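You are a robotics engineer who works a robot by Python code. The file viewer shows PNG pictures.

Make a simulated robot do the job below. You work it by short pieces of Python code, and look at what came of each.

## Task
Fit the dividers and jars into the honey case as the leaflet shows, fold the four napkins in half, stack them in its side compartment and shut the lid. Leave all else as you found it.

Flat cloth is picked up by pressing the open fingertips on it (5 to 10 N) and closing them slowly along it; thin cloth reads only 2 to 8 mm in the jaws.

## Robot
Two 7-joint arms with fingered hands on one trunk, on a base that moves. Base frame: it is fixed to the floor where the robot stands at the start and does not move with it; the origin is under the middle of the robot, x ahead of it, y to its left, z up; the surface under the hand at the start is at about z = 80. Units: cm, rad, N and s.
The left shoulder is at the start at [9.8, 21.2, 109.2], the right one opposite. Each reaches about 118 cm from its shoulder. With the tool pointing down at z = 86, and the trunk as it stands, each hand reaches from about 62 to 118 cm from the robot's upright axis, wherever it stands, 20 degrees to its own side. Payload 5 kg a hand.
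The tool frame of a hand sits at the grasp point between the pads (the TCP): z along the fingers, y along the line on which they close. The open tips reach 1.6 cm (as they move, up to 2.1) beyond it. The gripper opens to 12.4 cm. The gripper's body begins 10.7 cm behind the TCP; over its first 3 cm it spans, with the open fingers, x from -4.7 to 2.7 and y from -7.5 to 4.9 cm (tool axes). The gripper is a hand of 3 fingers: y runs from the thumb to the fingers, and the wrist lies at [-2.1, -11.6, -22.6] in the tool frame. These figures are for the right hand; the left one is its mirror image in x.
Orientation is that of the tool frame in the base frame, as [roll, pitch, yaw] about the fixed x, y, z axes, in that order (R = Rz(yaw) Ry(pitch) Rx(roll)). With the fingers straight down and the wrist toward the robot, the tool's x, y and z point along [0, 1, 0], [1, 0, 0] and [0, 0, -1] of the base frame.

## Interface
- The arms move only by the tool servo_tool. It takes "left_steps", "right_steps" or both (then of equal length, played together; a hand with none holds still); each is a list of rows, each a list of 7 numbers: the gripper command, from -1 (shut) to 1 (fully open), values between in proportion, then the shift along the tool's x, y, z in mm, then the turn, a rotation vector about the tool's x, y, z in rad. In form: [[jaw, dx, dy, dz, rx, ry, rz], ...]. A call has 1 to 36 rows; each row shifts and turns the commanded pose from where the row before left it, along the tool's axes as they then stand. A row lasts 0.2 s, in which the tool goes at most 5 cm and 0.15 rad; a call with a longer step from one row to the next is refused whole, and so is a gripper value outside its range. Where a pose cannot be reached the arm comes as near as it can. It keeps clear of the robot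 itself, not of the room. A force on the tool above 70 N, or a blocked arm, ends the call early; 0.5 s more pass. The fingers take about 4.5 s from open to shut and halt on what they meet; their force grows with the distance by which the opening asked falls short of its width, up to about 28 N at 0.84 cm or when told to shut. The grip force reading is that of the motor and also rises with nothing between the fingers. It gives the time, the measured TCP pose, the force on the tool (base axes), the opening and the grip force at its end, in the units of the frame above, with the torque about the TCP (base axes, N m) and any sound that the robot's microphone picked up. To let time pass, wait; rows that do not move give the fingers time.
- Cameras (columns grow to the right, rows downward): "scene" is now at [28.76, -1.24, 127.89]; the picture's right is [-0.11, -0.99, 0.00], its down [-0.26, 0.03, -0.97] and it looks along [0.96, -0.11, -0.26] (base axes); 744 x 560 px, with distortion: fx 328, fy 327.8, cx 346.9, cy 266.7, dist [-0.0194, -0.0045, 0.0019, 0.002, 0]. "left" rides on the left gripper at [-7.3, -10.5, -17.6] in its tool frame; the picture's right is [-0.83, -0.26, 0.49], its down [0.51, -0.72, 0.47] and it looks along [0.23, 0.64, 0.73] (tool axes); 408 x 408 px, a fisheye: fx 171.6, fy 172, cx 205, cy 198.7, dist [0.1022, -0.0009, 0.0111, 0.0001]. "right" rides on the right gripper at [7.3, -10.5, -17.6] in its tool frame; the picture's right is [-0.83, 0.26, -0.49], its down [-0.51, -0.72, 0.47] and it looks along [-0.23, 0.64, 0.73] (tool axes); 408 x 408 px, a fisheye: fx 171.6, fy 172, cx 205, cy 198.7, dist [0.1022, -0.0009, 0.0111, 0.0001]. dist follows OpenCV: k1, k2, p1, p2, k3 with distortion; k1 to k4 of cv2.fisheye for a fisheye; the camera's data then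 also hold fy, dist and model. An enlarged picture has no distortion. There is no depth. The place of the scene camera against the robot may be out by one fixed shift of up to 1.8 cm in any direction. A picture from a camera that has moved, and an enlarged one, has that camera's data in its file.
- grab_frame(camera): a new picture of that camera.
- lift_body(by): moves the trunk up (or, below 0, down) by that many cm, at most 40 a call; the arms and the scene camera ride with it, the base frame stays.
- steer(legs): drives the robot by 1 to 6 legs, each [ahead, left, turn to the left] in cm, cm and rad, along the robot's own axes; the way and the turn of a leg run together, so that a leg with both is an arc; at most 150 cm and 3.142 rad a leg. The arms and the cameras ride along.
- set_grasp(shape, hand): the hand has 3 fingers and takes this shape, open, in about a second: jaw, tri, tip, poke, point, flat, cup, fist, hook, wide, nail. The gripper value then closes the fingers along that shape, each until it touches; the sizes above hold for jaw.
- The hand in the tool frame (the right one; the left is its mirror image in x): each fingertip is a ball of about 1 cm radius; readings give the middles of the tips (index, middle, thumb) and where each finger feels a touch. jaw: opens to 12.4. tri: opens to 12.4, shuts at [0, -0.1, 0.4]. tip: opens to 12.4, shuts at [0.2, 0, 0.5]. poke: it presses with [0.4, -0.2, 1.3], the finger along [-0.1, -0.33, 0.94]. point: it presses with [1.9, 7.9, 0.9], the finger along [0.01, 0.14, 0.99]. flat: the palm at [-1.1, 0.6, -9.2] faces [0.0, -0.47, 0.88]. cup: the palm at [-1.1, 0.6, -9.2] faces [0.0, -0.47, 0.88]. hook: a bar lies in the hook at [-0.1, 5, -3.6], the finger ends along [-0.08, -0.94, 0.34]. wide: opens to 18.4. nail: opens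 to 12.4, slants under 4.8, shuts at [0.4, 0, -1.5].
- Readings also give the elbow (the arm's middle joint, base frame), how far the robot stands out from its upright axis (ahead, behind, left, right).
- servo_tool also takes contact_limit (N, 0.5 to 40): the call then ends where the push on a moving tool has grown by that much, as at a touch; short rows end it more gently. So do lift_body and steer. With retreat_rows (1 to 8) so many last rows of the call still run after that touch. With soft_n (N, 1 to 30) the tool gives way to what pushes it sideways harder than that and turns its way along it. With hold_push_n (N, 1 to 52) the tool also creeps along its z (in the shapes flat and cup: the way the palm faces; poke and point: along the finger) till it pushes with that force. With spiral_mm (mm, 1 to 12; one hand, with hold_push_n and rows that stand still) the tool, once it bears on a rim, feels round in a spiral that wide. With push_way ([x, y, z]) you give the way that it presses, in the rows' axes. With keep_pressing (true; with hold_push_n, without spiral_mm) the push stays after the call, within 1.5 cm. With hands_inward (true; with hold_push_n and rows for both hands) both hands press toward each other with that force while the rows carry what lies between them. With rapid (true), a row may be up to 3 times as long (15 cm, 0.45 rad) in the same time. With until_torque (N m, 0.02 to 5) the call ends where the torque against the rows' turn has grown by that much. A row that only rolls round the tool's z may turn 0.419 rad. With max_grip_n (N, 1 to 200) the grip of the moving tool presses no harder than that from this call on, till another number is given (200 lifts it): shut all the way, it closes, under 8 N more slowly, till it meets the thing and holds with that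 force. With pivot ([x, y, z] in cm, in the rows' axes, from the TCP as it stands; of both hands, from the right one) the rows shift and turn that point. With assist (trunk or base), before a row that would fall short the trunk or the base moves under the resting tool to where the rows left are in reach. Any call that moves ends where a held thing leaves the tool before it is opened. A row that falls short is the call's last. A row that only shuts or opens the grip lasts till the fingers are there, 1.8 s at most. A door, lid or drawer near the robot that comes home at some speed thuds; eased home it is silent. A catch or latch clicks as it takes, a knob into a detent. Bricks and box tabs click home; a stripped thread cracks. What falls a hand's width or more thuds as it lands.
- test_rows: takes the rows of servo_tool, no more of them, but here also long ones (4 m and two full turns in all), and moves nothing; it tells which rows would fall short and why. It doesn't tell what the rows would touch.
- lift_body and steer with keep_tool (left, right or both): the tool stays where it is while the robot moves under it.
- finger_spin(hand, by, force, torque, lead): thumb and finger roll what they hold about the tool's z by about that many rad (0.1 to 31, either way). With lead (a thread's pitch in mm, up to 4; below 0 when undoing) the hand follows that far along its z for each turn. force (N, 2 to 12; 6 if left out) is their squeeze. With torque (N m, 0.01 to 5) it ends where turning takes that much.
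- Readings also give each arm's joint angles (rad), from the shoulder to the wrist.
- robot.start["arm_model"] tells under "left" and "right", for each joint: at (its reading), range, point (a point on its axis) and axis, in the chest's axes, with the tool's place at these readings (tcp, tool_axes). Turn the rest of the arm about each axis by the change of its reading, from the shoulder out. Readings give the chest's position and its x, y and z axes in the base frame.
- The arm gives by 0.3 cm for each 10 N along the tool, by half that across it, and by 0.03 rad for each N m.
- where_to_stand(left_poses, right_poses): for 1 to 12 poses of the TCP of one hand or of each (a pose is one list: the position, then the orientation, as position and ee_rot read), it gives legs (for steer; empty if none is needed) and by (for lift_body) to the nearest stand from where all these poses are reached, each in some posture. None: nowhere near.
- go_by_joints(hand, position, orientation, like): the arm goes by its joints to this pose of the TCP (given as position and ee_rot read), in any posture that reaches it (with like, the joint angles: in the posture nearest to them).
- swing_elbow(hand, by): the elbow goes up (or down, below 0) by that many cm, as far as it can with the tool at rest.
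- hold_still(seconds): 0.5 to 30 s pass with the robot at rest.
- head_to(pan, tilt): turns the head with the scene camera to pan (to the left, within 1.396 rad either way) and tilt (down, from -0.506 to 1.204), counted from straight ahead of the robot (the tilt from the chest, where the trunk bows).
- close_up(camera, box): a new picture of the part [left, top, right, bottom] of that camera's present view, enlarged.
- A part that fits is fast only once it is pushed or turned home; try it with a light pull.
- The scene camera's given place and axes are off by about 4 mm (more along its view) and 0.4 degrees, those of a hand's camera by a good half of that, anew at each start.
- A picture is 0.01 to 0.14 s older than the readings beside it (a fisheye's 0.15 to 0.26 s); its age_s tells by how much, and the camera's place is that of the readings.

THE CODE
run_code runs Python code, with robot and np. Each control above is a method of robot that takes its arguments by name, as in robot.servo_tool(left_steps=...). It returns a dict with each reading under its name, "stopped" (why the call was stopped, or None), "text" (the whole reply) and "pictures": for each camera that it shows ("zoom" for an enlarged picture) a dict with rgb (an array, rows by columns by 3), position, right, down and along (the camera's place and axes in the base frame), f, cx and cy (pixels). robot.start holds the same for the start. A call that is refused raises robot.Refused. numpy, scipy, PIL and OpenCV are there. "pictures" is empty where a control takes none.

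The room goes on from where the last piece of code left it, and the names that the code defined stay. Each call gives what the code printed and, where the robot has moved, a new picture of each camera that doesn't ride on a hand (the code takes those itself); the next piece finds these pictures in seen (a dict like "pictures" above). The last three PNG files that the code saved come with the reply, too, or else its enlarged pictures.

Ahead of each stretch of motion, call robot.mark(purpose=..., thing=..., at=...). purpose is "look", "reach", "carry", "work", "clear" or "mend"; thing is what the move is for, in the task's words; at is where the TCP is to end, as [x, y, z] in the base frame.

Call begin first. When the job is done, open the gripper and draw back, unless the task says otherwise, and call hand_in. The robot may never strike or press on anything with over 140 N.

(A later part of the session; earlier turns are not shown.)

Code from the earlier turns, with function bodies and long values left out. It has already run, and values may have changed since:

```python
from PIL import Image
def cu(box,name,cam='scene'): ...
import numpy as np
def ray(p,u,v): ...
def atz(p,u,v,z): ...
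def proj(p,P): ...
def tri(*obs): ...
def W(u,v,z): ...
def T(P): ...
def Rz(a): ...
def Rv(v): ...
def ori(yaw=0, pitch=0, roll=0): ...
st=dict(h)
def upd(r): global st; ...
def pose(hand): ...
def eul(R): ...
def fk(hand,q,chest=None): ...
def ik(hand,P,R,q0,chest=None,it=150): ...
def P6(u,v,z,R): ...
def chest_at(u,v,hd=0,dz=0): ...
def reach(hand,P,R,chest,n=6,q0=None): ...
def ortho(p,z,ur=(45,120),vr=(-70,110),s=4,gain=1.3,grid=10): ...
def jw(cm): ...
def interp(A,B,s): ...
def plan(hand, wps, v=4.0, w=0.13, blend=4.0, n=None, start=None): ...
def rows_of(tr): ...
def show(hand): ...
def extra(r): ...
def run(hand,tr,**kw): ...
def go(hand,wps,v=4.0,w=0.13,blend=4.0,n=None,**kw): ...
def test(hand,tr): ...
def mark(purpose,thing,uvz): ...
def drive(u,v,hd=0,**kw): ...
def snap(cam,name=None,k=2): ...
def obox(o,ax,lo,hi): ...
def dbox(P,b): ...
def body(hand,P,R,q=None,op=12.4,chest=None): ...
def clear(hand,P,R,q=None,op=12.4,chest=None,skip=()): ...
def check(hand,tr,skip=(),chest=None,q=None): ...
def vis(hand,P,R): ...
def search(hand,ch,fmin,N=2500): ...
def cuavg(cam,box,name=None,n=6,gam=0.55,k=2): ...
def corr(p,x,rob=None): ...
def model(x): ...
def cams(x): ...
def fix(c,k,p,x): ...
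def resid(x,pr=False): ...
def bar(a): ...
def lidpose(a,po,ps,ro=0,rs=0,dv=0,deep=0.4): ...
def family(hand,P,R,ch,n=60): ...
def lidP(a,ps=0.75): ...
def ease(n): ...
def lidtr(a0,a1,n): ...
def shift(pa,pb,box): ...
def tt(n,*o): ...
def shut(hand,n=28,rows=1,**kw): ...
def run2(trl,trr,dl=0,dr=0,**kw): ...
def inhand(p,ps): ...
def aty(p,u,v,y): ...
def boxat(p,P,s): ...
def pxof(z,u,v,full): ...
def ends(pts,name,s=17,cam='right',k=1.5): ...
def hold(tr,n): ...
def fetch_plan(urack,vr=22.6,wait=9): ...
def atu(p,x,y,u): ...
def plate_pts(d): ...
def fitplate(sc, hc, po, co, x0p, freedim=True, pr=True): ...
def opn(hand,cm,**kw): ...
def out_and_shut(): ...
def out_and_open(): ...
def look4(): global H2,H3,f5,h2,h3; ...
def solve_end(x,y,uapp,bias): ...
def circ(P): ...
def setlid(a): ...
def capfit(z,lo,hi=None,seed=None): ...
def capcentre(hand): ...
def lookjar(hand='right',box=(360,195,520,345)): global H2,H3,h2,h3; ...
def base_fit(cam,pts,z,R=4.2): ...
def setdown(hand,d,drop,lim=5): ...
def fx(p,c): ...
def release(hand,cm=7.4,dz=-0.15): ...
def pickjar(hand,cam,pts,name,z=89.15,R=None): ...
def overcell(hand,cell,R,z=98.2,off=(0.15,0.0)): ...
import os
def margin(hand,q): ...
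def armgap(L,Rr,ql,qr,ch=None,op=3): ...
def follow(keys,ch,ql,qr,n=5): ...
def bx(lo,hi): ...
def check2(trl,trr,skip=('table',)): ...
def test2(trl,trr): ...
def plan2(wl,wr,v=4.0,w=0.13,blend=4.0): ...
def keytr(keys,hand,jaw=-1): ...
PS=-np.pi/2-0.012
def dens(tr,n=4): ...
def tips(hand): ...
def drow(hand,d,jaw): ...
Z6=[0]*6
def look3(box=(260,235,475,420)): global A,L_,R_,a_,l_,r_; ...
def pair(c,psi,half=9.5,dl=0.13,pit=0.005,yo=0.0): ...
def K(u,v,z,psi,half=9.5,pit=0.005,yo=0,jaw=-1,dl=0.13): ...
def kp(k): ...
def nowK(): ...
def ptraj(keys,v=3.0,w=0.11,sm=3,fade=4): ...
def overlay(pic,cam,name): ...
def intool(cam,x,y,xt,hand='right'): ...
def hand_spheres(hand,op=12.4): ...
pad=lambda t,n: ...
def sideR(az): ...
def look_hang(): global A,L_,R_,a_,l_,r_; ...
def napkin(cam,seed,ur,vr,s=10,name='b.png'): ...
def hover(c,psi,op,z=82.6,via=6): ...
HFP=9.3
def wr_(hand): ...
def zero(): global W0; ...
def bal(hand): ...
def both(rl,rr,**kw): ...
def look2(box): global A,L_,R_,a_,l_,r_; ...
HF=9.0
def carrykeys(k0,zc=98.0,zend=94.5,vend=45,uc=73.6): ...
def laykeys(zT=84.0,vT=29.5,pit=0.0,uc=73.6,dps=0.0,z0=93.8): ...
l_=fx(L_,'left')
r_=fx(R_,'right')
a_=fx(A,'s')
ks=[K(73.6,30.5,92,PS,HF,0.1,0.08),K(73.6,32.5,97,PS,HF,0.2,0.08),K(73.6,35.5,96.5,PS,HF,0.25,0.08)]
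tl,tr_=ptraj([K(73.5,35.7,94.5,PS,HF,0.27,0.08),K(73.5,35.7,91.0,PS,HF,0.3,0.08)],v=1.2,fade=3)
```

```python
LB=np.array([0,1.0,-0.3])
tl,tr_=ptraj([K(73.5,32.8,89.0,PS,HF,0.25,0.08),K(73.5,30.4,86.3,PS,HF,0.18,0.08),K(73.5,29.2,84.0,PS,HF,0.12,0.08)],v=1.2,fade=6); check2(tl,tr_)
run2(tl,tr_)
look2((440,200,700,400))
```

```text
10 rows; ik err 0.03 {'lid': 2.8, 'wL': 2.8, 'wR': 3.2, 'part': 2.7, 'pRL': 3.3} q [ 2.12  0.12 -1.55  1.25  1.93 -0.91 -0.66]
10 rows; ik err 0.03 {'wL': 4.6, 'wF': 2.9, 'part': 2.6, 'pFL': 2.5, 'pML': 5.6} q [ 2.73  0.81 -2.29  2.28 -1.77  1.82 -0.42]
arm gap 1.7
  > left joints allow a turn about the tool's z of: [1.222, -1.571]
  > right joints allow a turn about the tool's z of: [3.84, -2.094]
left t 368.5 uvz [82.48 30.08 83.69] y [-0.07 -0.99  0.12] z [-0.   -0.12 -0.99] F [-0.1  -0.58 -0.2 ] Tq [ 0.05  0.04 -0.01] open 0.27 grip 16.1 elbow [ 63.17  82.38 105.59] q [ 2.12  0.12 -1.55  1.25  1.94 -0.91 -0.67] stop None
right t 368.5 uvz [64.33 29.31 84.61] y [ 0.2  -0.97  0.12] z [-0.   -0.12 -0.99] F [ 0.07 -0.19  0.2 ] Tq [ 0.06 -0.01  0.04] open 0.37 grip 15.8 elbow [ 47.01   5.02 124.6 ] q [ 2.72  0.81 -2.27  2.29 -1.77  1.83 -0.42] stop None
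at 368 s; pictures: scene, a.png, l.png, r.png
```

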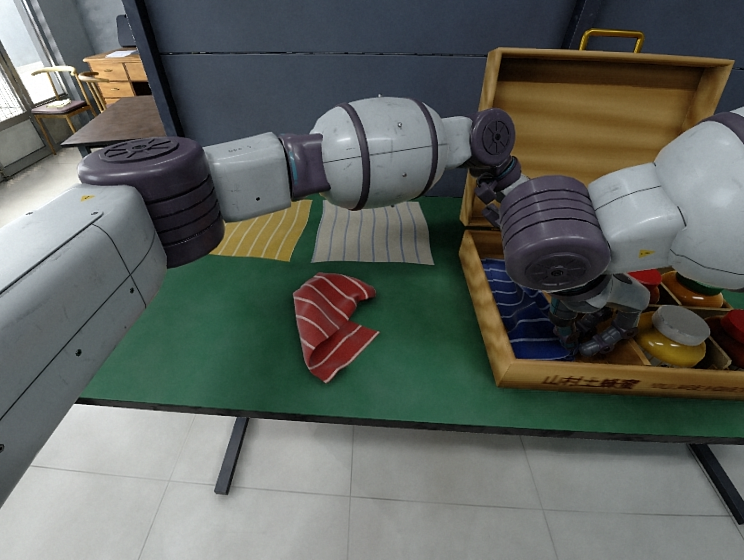

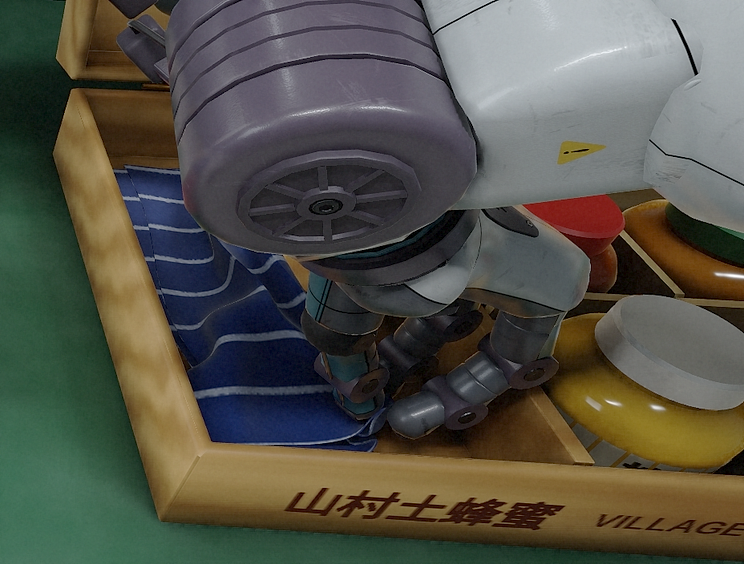

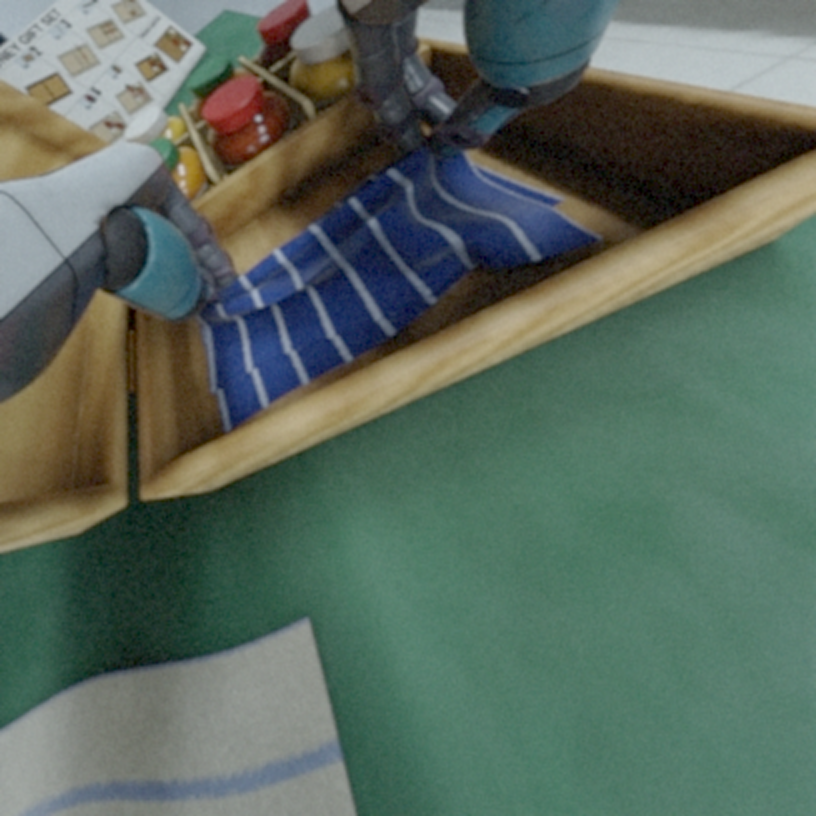

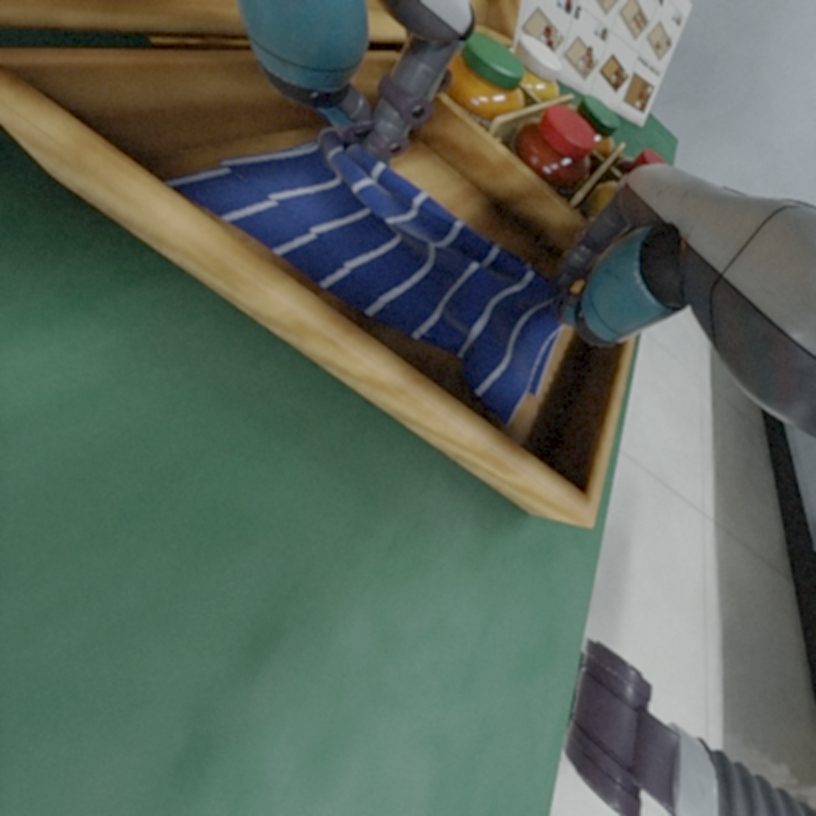

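```python
for n,c,x,y in(('near A',l_,599,239),('near A',r_,505,424),('near B',l_,562,201),('near B',r_,535,393),('far A',l_,214,390),('far A',r_,221,162),('far B',l_,227,432),('far B',r_,167,184),('notch',l_,473,266),('notch',r_,461,356)): print(n,T(atz(c,x,y,80.9)))
L_=cuavg('left',[215,170,345,290],'l.png',n=4,gam=0.42,k=2); R_=cuavg('right',[70,125,200,265],'r.png',n=2,gam=0.42,k=2); l_=fx(L_,'left'); r_=fx(R_,'right')
A=cuavg('scene',(480,255,600,375),'a.png',n=2,gam=0.5,k=1); a_=fx(A,'s')
```

```text
near A [63.47 38.54 80.9 ]
near A [62.97 37.62 80.9 ]
near B [62.54 36.1  80.9 ]
near B [62.05 35.05 80.9 ]
far A [86.72 36.09 80.9 ]
far A [86.55 35.24 80.9 ]
far B [86.47 38.74 80.9 ]
far B [85.98 37.77 80.9 ]
notch [68.42 36.9  80.9 ]
notch [67.81 35.98 80.9 ]
at 368 s; pictures: l.png, r.png, a.png
```

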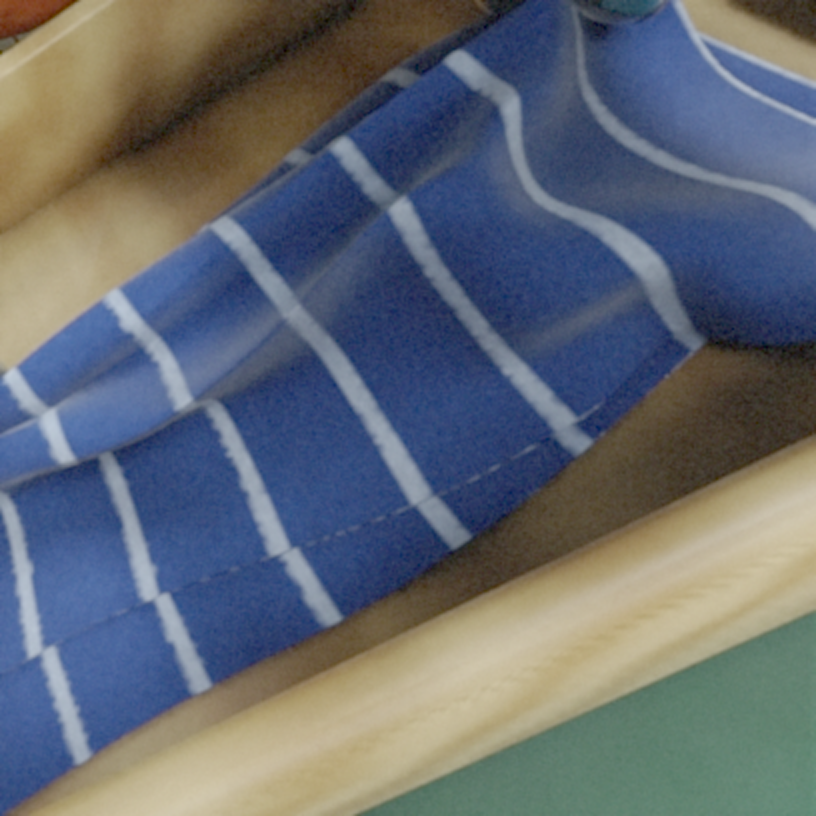

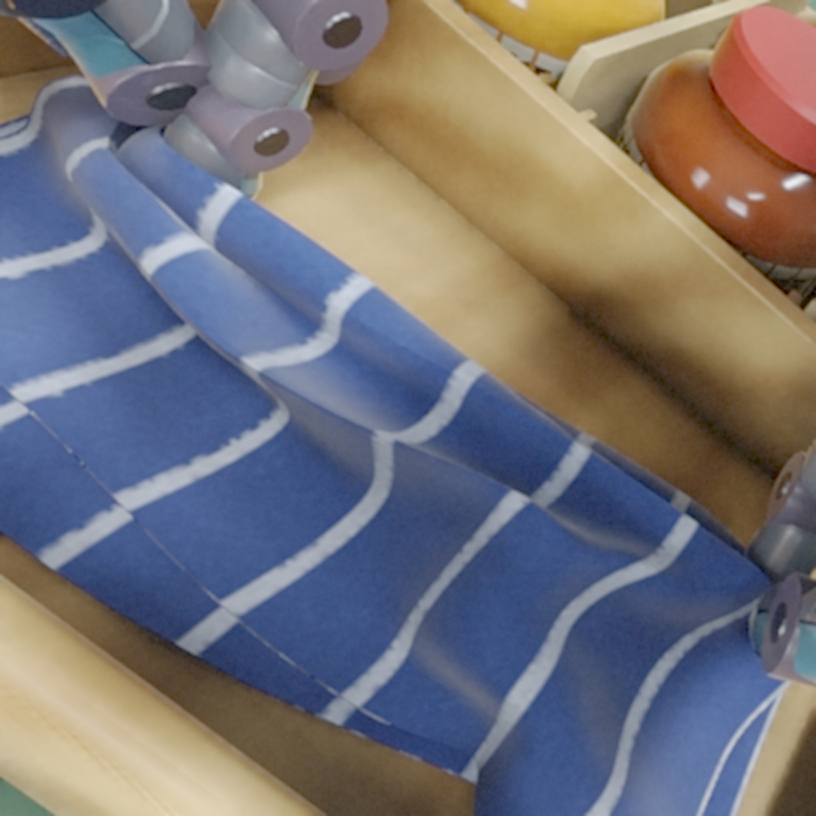

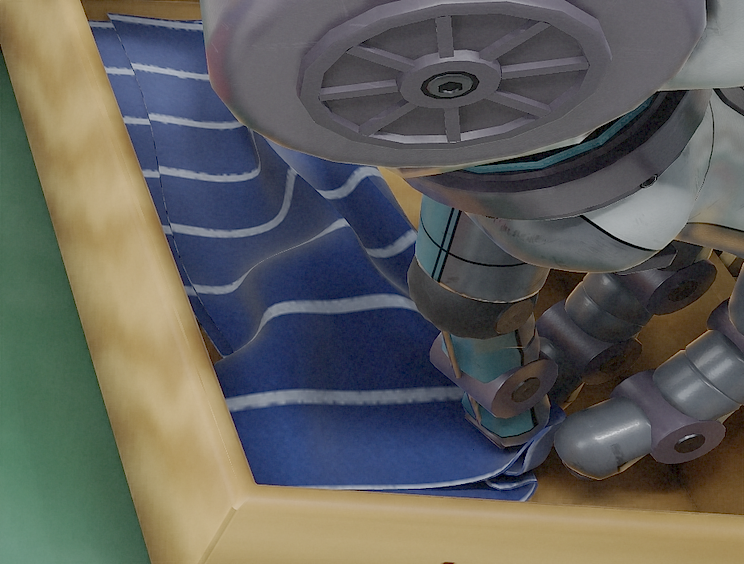

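```python
LB=np.array([0,0.0,-0.6])
tl,tr_=ptraj([K(73.5,27.7,85.0,PS+0.1,HF+0.15,0.28,-0.02)],v=0.7,w=0.05,fade=4); check2(tl,tr_); print(T(tl[-1][0]),T(tr_[-1][0]))
run2(tl,tr_)
look2((440,200,700,400))
```

```text
6 rows; ik err 0.03 {'lid': 2.8, 'wL': 4.2, 'wR': 3.1, 'part': 2.6, 'pML': 5.9, 'pRL': 3.0} q [ 2.06  0.15 -1.49  1.29  1.95 -0.8  -0.74]
6 rows; ik err 0.02 {'wL': 5.3, 'wF': 2.8, 'part': 1.4, 'pFL': 2.1, 'pML': 5.3} q [ 2.74  0.77 -2.33  2.29 -1.82  1.93 -0.39]
arm gap 1.9
[82.61 28.5  84.4 ] [64.39 26.9  85.6 ]
  > left joints allow a turn about the tool's z of: [1.571, -0.349]
  > right joints allow a turn about the tool's z of: [3.84, -2.094]
left t 370.5 uvz [82.62 28.42 84.4 ] y [-0.06 -0.96  0.28] z [ 0.02 -0.28 -0.96] F [-0.62 -0.89 -0.3 ] Tq [ 0.06  0.06 -0.02] open 0.27 grip 15.9 elbow [ 62.72  84.15 102.32] q [ 2.05  0.15 -1.48  1.29  1.94 -0.79 -0.74] stop None
right t 370.5 uvz [64.39 26.93 85.66] y [ 0.19 -0.94  0.27] z [ 0.03 -0.27 -0.96] F [ 0.7  -0.15 -0.4 ] Tq [ 0.01 -0.01  0.03] open 0.37 grip 16.3 elbow [ 48.1    6.63 125.81] q [ 2.74  0.77 -2.33  2.29 -1.82  1.93 -0.38] stop None
at 371 s; pictures: scene, a.png, l.png, r.png
```

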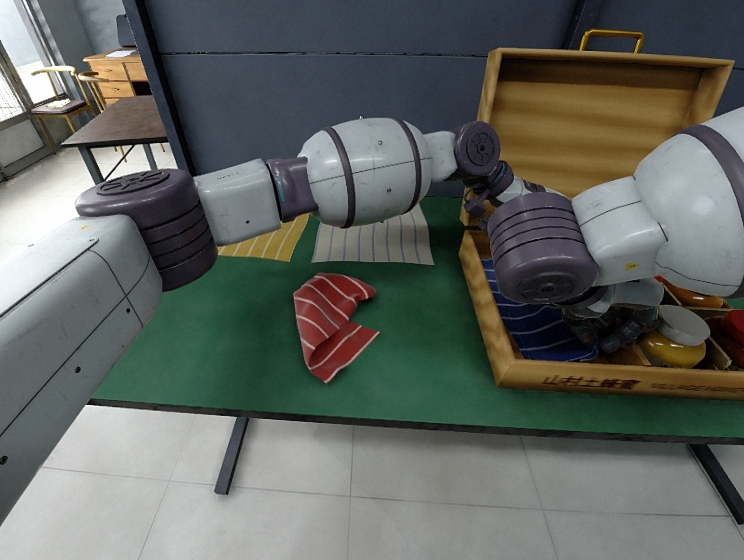

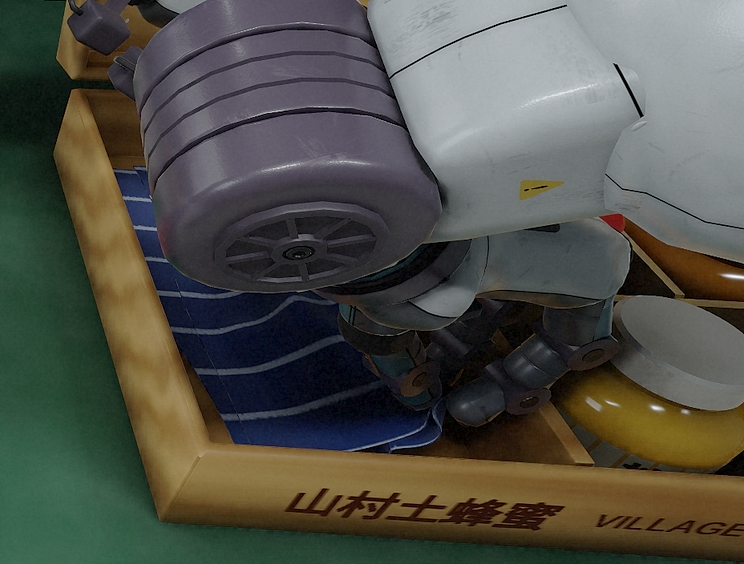

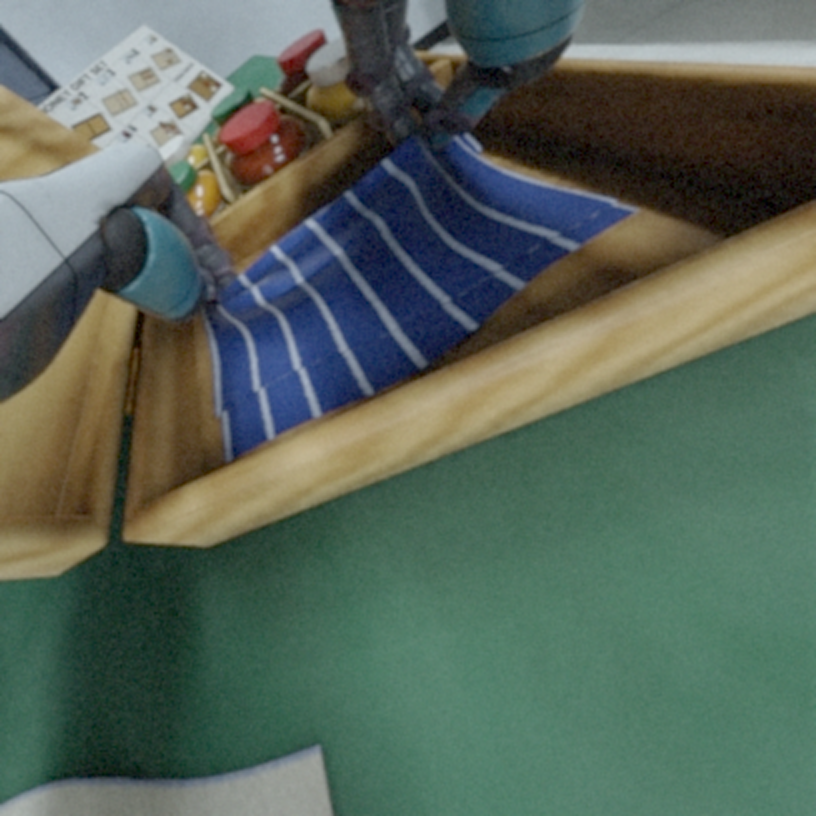

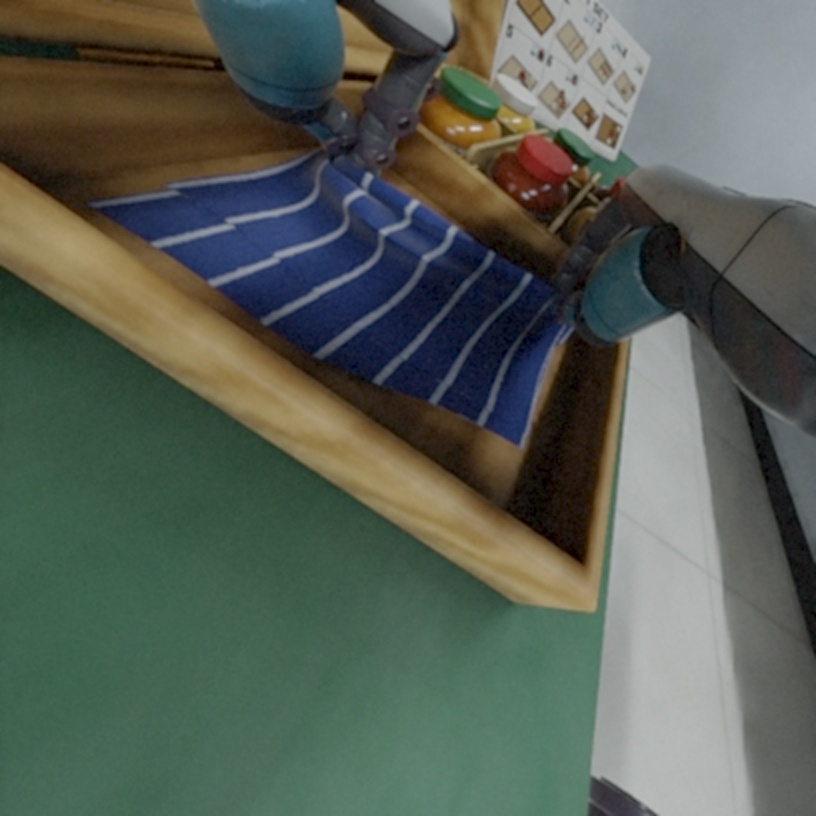

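```python
mark('clear','blue napkin',(73.5,29,92))
j=jw(3.4)
both([drow('left',(0,0.1,0),j),[j]+Z6],[drow('right',(0,0.5,0),j),[j]+Z6])
print(st['left_fingertips'],st['right_fingertips'])
look2((440,200,700,400))
```

```text
> right_touch: [-, [-1.69, 4.14, 0.43], -]
  > left joints allow a turn about the tool's z of: [1.745, -0.349]
  > right joints allow a turn about the tool's z of: [3.84, -2.094]
left t 371.4 uvz [82.64 28.58 84.4 ] y [-0.06 -0.96  0.28] z [ 0.02 -0.28 -0.96] F [ 0.37 -0.39 -0.1 ] Tq [ 0.04  0.07 -0.03] open 3.09 grip 0.1 elbow [ 62.64  84.22 102.31] q [ 2.04  0.15 -1.48  1.29  1.94 -0.8  -0.74] stop None
right t 371.4 uvz [64.35 27.43 85.66] y [ 0.19 -0.94  0.27] z [ 0.02 -0.27 -0.96] F [-0.07  0.72  0.2 ] Tq [-0.01  0.01  0.01] open 3.23 grip 0.0 elbow [ 48.45   7.1  125.89] q [ 2.73  0.76 -2.33  2.29 -1.81  1.93 -0.37] stop None
[[-0.82, 2.71, 0.51], [1.53, 2.6, 0.56], [-0.02, -3.02, 0.38]] [[0.74, 2.58, 0.47], [-1.53, 2.6, 0.51], [-0.05, -2.82, 0.27]]
at 372 s; pictures: scene, a.png, l.png, r.png
```

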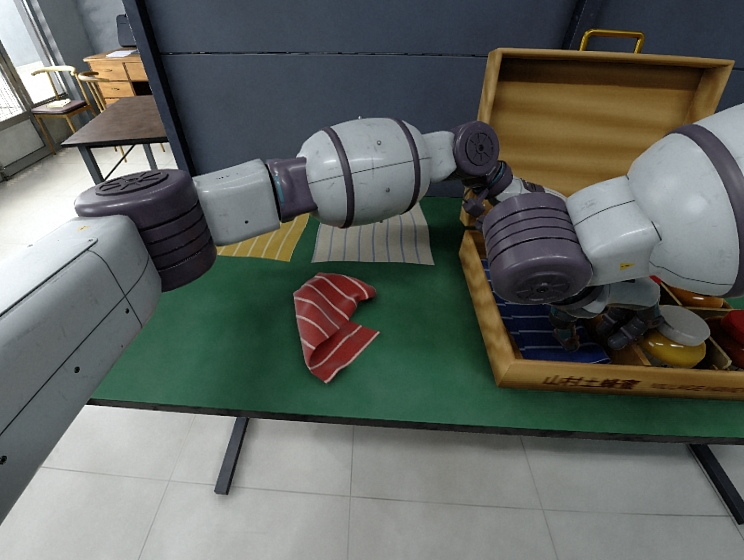

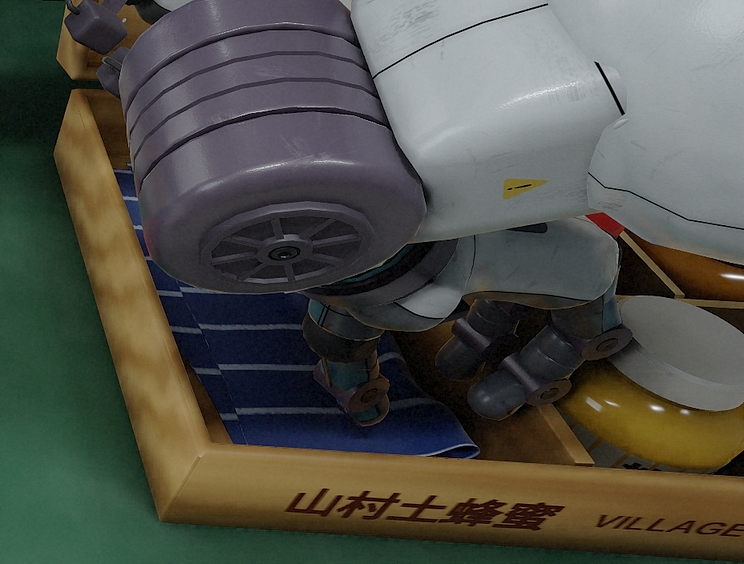

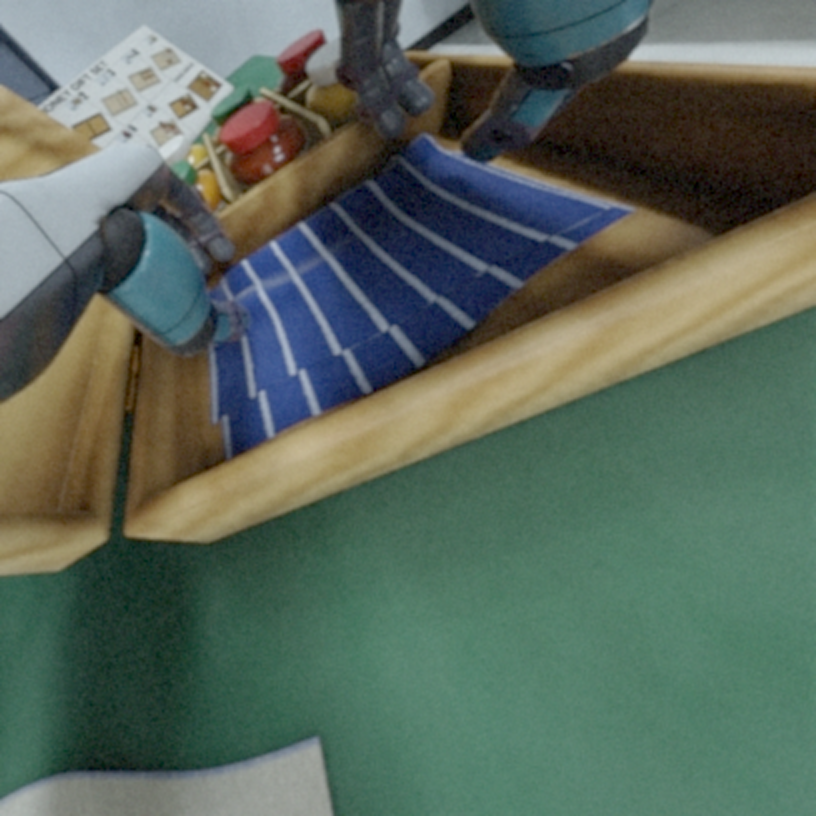

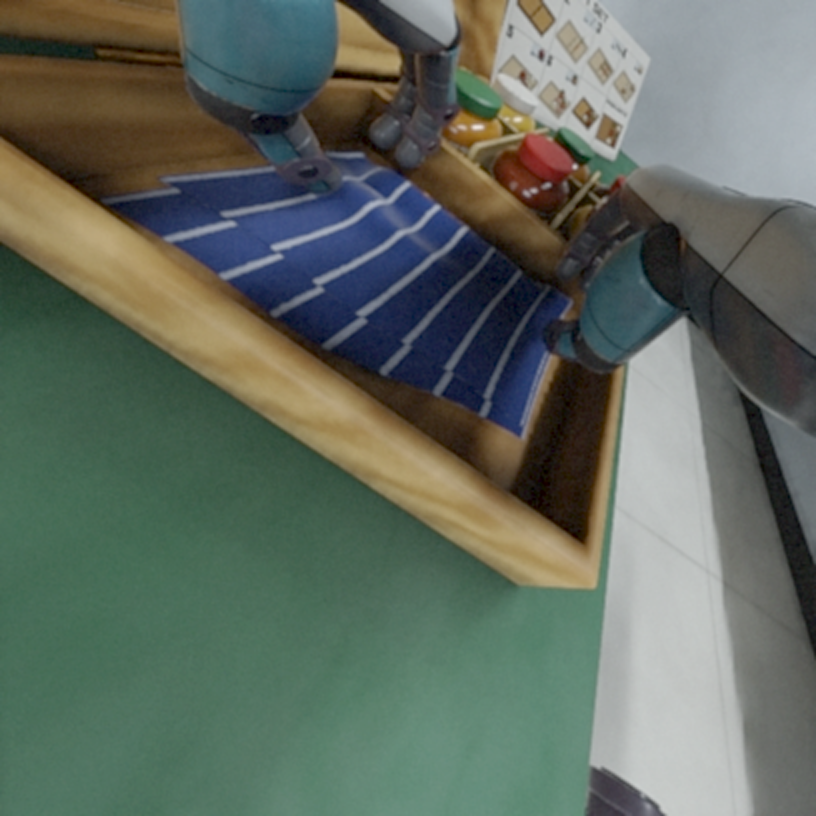

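```python
def top2(z=80.9,gam=0.5):
    global l_,r_
    L_=cuavg('left',[190,130,380,320],None,n=3,gam=gam,k=2); R_=cuavg('right',[30,110,220,300],None,n=2,gam=gam,k=2); l_=fx(L_,'left'); r_=fx(R_,'right')
    a=ortho(l_,z,(57,91),(20,42),s=22,gain=1.0,grid=2); b=ortho(r_,z,(57,91),(20,42),s=22,gain=1.0,grid=2)
    Image.fromarray(np.hstack([a,b])).save('a.png')
top2()
```

```text
at 372 s; pictures: a.png
```

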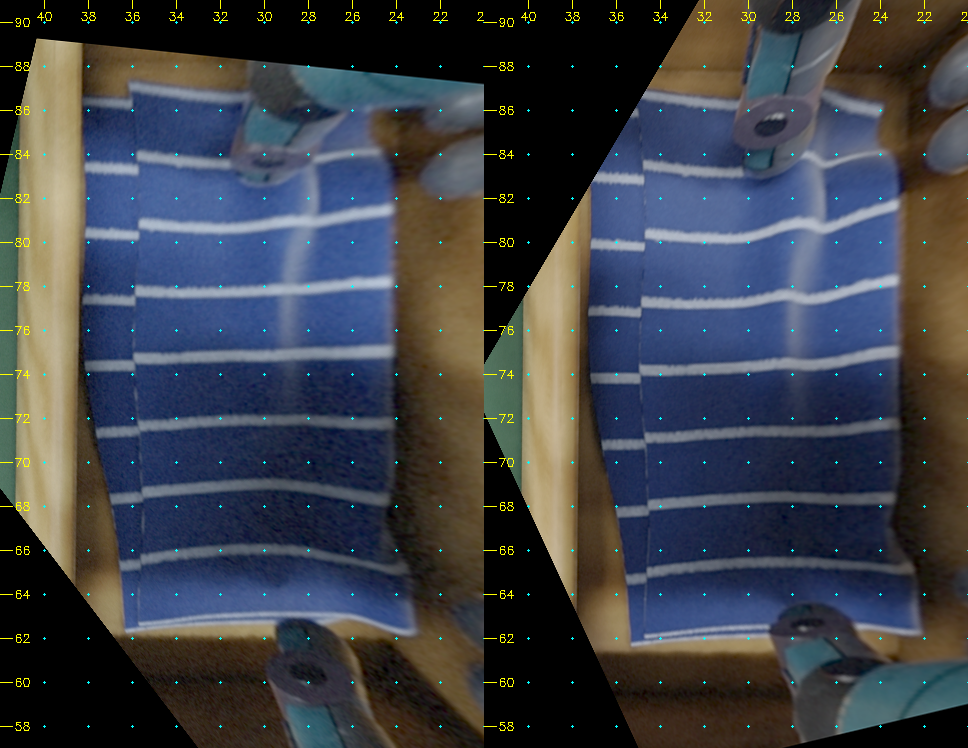

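```python
fs=sorted(os.listdir('pics')); print(len(fs),fs[-8:])
cands=[(k,v) for k,v in globals().items() if isinstance(v,dict) and 'rgb' in v and 'position' in v]
print([(k,v['rgb'].shape[:2],T(v['position']).round(0).tolist()) for k,v in cands][-40:])
Lf=snap('left','l.png'); Rf=snap('right','r.png')
```

```text
1550 ['939_zoom.json', '939_zoom.png', '940_zoom.json', '940_zoom.png', '941_zoom.json', '941_zoom.png', '942_zoom.json', '942_zoom.png']
[('F2', (408, 408), [81.0, 23.0, 110.0]), ('F3', (564, 744), [28.0, 31.0, 124.0]), ('F4', (564, 744), [28.0, 31.0, 124.0]), ('f1', (816, 816), [67.0, 17.0, 107.0]), ('f2', (612, 612), [68.0, 18.0, 107.0]), ('f3', (564, 744), [28.0, 31.0, 125.0]), ('f4', (564, 744), [28.0, 31.0, 125.0]), ('L5', (816, 816), [37.0, 14.0, 94.0]), ('Ll', (408, 408), [90.0, 58.0, 111.0]), ('F5', (816, 816), [88.0, 14.0, 133.0]), ('f5', (816, 816), [87.0, 14.0, 134.0]), ('H3', (564, 744), [42.0, 19.0, 124.0]), ('h3', (564, 744), [42.0, 20.0, 125.0]), ('H4', (564, 744), [42.0, 19.0, 124.0]), ('E1', (564, 744), [28.0, 31.0, 124.0]), ('E2', (564, 744), [28.0, 31.0, 124.0]), ('hs', (564, 744), [28.0, 20.0, 125.0]), ('Q1', (564, 744), [28.0, 31.0, 124.0]), ('Q2', (816, 816), [70.0, -7.0, 122.0]), ('q1', (564, 744), [28.0, 31.0, 124.0]), ('q2', (816, 816), [70.0, -7.0, 121.0]), ('J1', (564, 744), [28.0, 31.0, 124.0]), ('j1', (564, 744), [28.0, 31.0, 125.0]), ('r_', (816, 816), [68.0, 43.0, 99.0]), ('Lr', (816, 816), [93.0, 46.0, 107.0]), ('lr', (816, 816), [93.0, 50.0, 110.0]), ('A', (564, 744), [33.0, 60.0, 123.0]), ('S', (564, 744), [33.0, 60.0, 123.0]), ('s_', (564, 744), [33.0, 60.0, 123.0]), ('H5', (408, 408), [92.0, -2.0, 106.0]), ('h5', (408, 408), [92.0, -3.0, 106.0]), ('L_', (816, 816), [76.0, 44.0, 98.0]), ('a_', (564, 744), [33.0, 60.0, 124.0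]), ('B', (564, 744), [33.0, 60.0, 123.0]), ('b_', (564, 744), [33.0, 60.0, 123.0]), ('l_', (816, 816), [76.0, 44.0, 98.0]), ('Lf', (816, 816), [57.0, 90.0, 98.0]), ('Rf', (816, 816), [57.0, 83.0, 99.0]), ('lf', (408, 408), [76.0, 37.0, 105.0]), ('rf', (408, 408), [69.0, 37.0, 105.0])]
at 372 s; pictures: l.png, r.png
```

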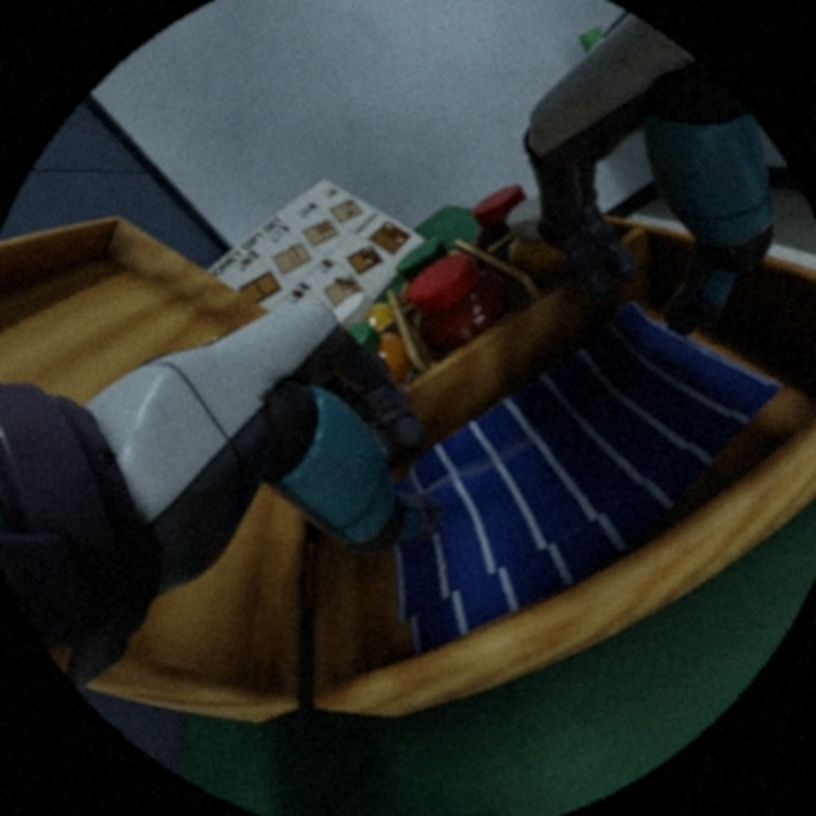

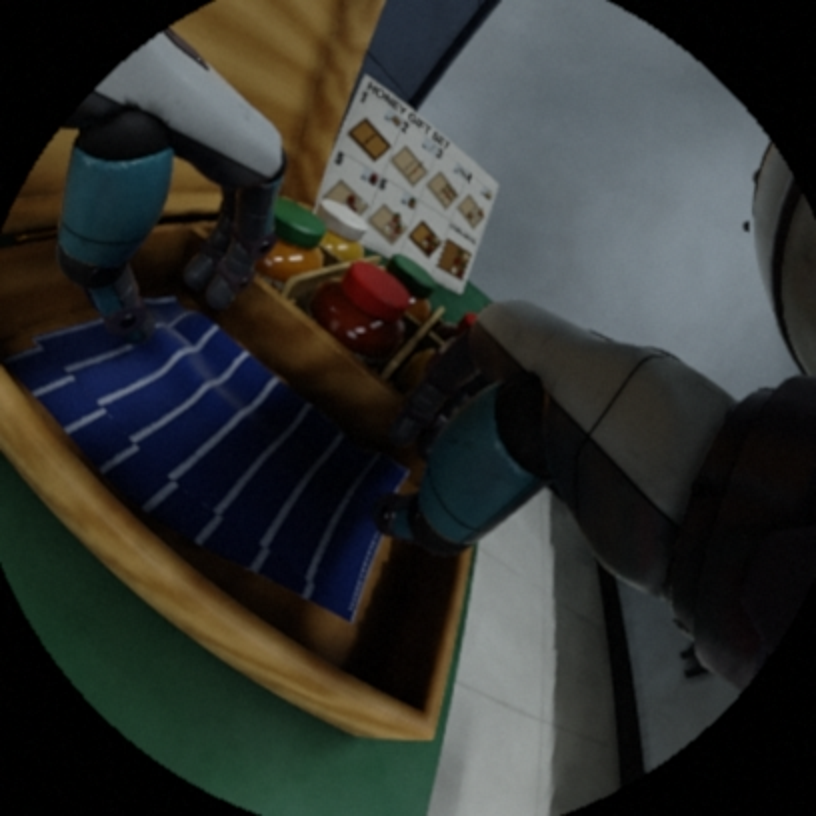

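```python
k0=nowK(); LB=np.zeros(3); RB=np.array([0.2,0,0.5]); OP=5.5; j=jw(OP)
cW=np.array([97.1,58.0]); psW=0.02
def fetchkeys(c,psi,j,z=82.7):
    k0=nowK(); j0=k0[7]
    return [K(k0[0],k0[1]+2.5,92,PS,9.2,0.1,0.06,j0),K(74,46,95,-1.3,9.3,0.01,0.04,j),K(80,c[1]-2 if c[1]<70 else 66,93,-0.55,9.3,0.005,0,j),K(c[0]-2,c[1],88,psi,HFP,0.005,0,j),K(*c,z+1.5,psi,HFP,0.005,0,j),K(*c,z,psi,HFP,0.005,0,j)]
tl,tr_=ptraj(fetchkeys(cW,psW,j),v=4.0,w=0.13); check2(tl,tr_); test2(tl,tr_)
```

```text
20 rows; ik err 0.03 {'lid': 3.5, 'wL': 3.9, 'wR': 3.2, 'part': 1.9, 'pML': 5.3, 'pRL': 2.4} q [ 2.36  0.57 -1.9   1.55  1.14 -0.95  1.08]
20 rows; ik err 0.03 {'lid': 1.4, 'wL': 5.7, 'wF': 3.1, 'part': 1.1, 'pFL': 1.5, 'pML': 5.1} q [ 2.47  0.58 -2.05  1.54 -1.9   0.82 -2.11]
arm gap 1.9
every row is in reach
left fingertips at the last pose, as now bent (base frame): [[116.8, 25.3, 82.5], [117.8, 27.4, 82.5], [112.3, 28.6, 82.5]]
right fingertips at the last pose, as now bent (base frame): [[111.2, 9.8, 82.5], [110.7, 7.5, 82.6], [105.8, 10.3, 82.7]]
at 372 s; pictures: scene
```

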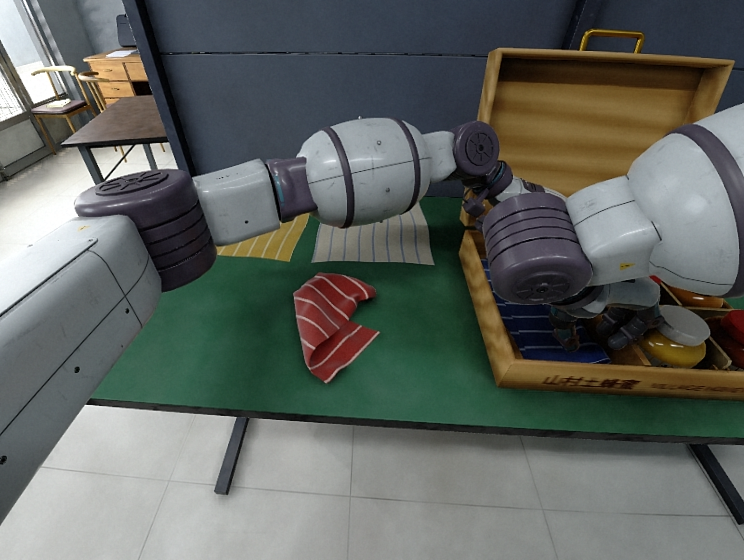

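```python
mark('reach','white napkin',[*cW,81.4])
run2(tl,tr_)
A=cuavg('scene',(285,170,465,285),'a.png',n=1,gam=0.7,k=1); a_=fx(A,'s'); overlay(A,a_,'a.png')
L_=cuavg('left',[200,110,400,310],'l.png',n=3,gam=0.7,k=2); R_=cuavg('right',[10,100,220,310],'r.png',n=2,gam=0.7,k=2); l_=fx(L_,'left'); r_=fx(R_,'right')
```

```text
> left joints allow a turn about the tool's z of: [2.269, -2.443]
  > right joints allow a turn about the tool's z of: [2.618, -0.524]
left t 376.3 uvz [96.94 67.34 83.  ] y [ 0.99 -0.11  0.01] z [ 0.01  0.01 -1.  ] F [-0.04 -0.45  0.2 ] Tq [ 0.08 -0.    0.04] open 5.37 grip 0.1 elbow [ 57.04 103.17 115.01] q [ 2.37  0.56 -1.9   1.55  1.14 -0.95  1.07] stop None
right t 376.3 uvz [97.41 48.65 83.02] y [0.99 0.15 0.  ] z [ 0. -0. -1.] F [-0.15 -0.17  0.2 ] Tq [ 0.04 -0.01  0.01] open 5.44 grip 0.1 elbow [ 56.57  13.82 116.11] q [ 2.4   0.6  -1.95  1.54 -1.95  0.89 -2.14] stop None
at 376 s; pictures: scene, a.png, l.png, r.png
```

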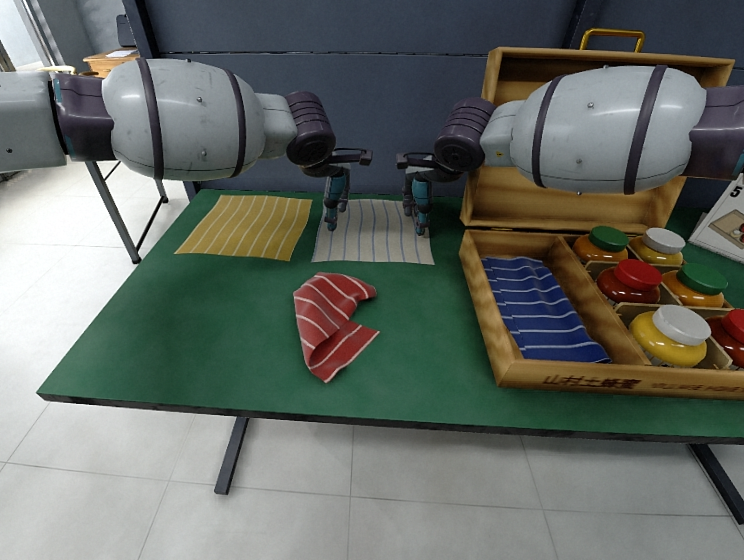

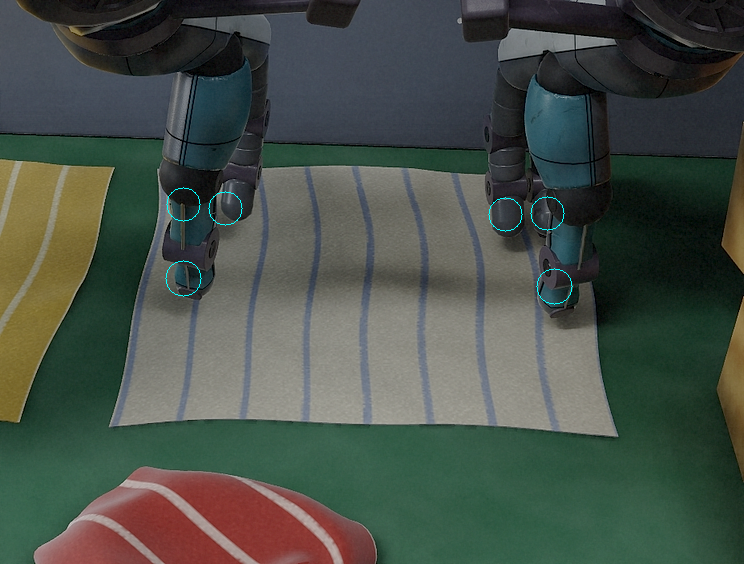

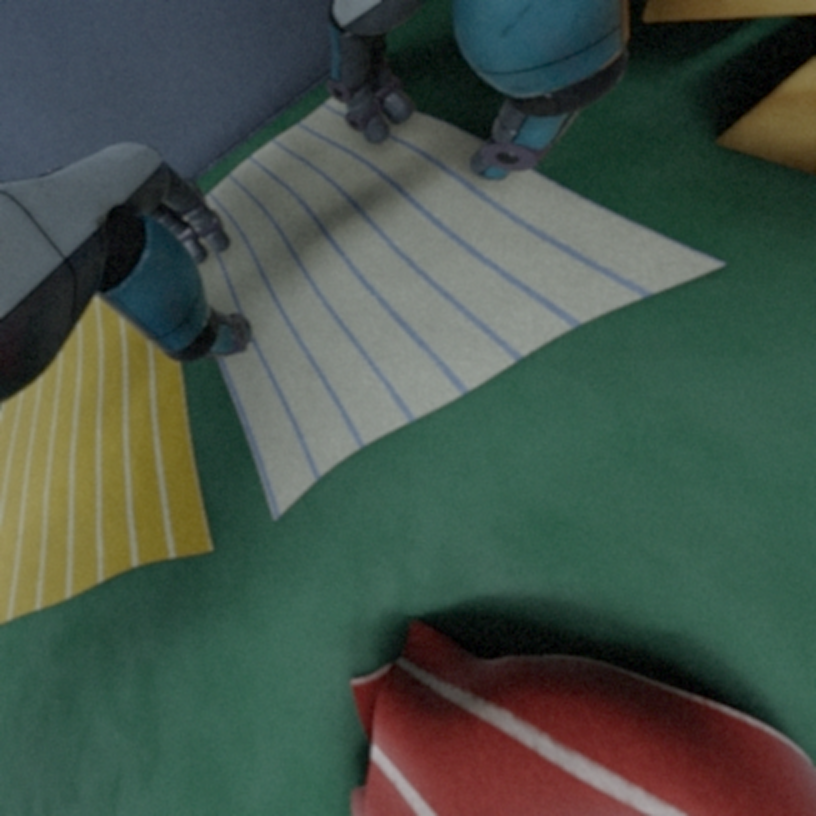

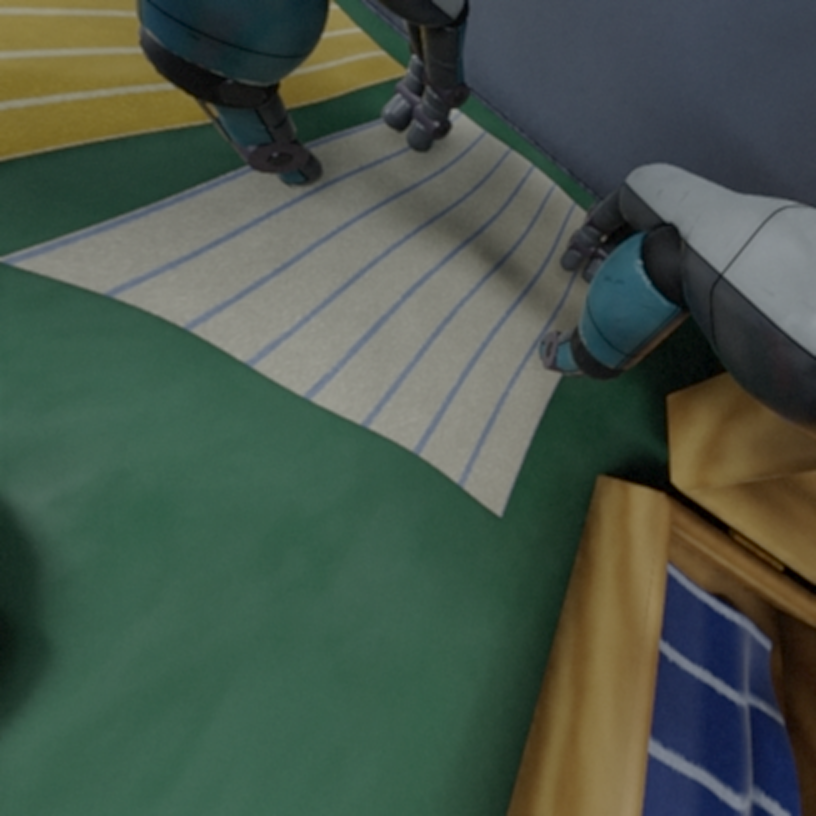

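```python
def mid(n,c,p,q):
    a,b=T(atz(c,*p,80.05)),T(atz(c,*q,80.05)); print(n,a[:2],b[:2],((a+b)/2)[:2],np.linalg.norm(a-b).round(1))
mid('s1',a_,(110,427),(160,169)); mid('s4',a_,(305,422),(309,168)); mid('s5',a_,(368,424),(355,166)); mid('s7',a_,(494,427),(455,173))
mid('L s7',l_,(578,325),(300,124)); mid('L s8',l_,(645,296),(327,106)); mid('L s5',l_,(467,392),(252,157)); mid('L s3',l_,(363,448),(211,193))
mid('R s2',r_,(108,295),(485,132)); mid('R s3',r_,(187,329),(510,150)); mid('R s5',r_,(306,398),(555,185)); mid('R s6',r_,(364,427),(575,205))
print(T(tips('left')),T(tips('right')))
S=cuavg('scene',(165,180,325,280),'a.png',n=2,gam=0.8,k=1); s_=fx(S,'s')
cY,psY=napkin(s_,(97,86),(82.5,111.5),(72.5,103))
```

```text
s1 [83.65 70.45] [109.02  70.95] [96.33 70.7 ] 25.4
s4 [84.69 60.83] [109.82  61.49] [97.26 61.16] 25.1
s5 [84.75 57.7 ] [110.28  58.57] [97.52 58.13] 25.5
s7 [84.95 51.46] [109.85  52.22] [97.4  51.84] 24.9
L s7 [84.93 52.26] [109.15  52.88] [97.04 52.57] 24.2
L s8 [84.73 49.33] [108.82  49.72] [96.77 49.53] 24.1
L s5 [84.65 58.38] [109.64  58.98] [97.15 58.68] 25.0
L s3 [84.6  64.59] [109.01  65.06] [96.81 64.83] 24.4
R s2 [84.83 66.83] [109.73  64.57] [97.28 65.7 ] 25.0
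R s3 [85.15 63.67] [110.04  61.42] [97.6  62.55] 25.0
R s5 [85.16 57.55] [110.27  55.2 ] [97.72 56.38] 25.2
R s6 [85.32 54.41] [109.77  52.  ] [97.54 53.21] 24.6
[[100.49  66.06  82.55]
 [100.77  68.52  82.53]
 [ 93.19  67.75  82.58]] [[100.96  50.06  82.54]
 [101.24  47.62  82.56]
 [ 93.66  47.99  82.69]]
area 638 centre [97.23 86.71] midline u 97.27 psi -0.042 v range 73.7 99.5 len 25.3
at 376 s; pictures: a.png, b.png
```

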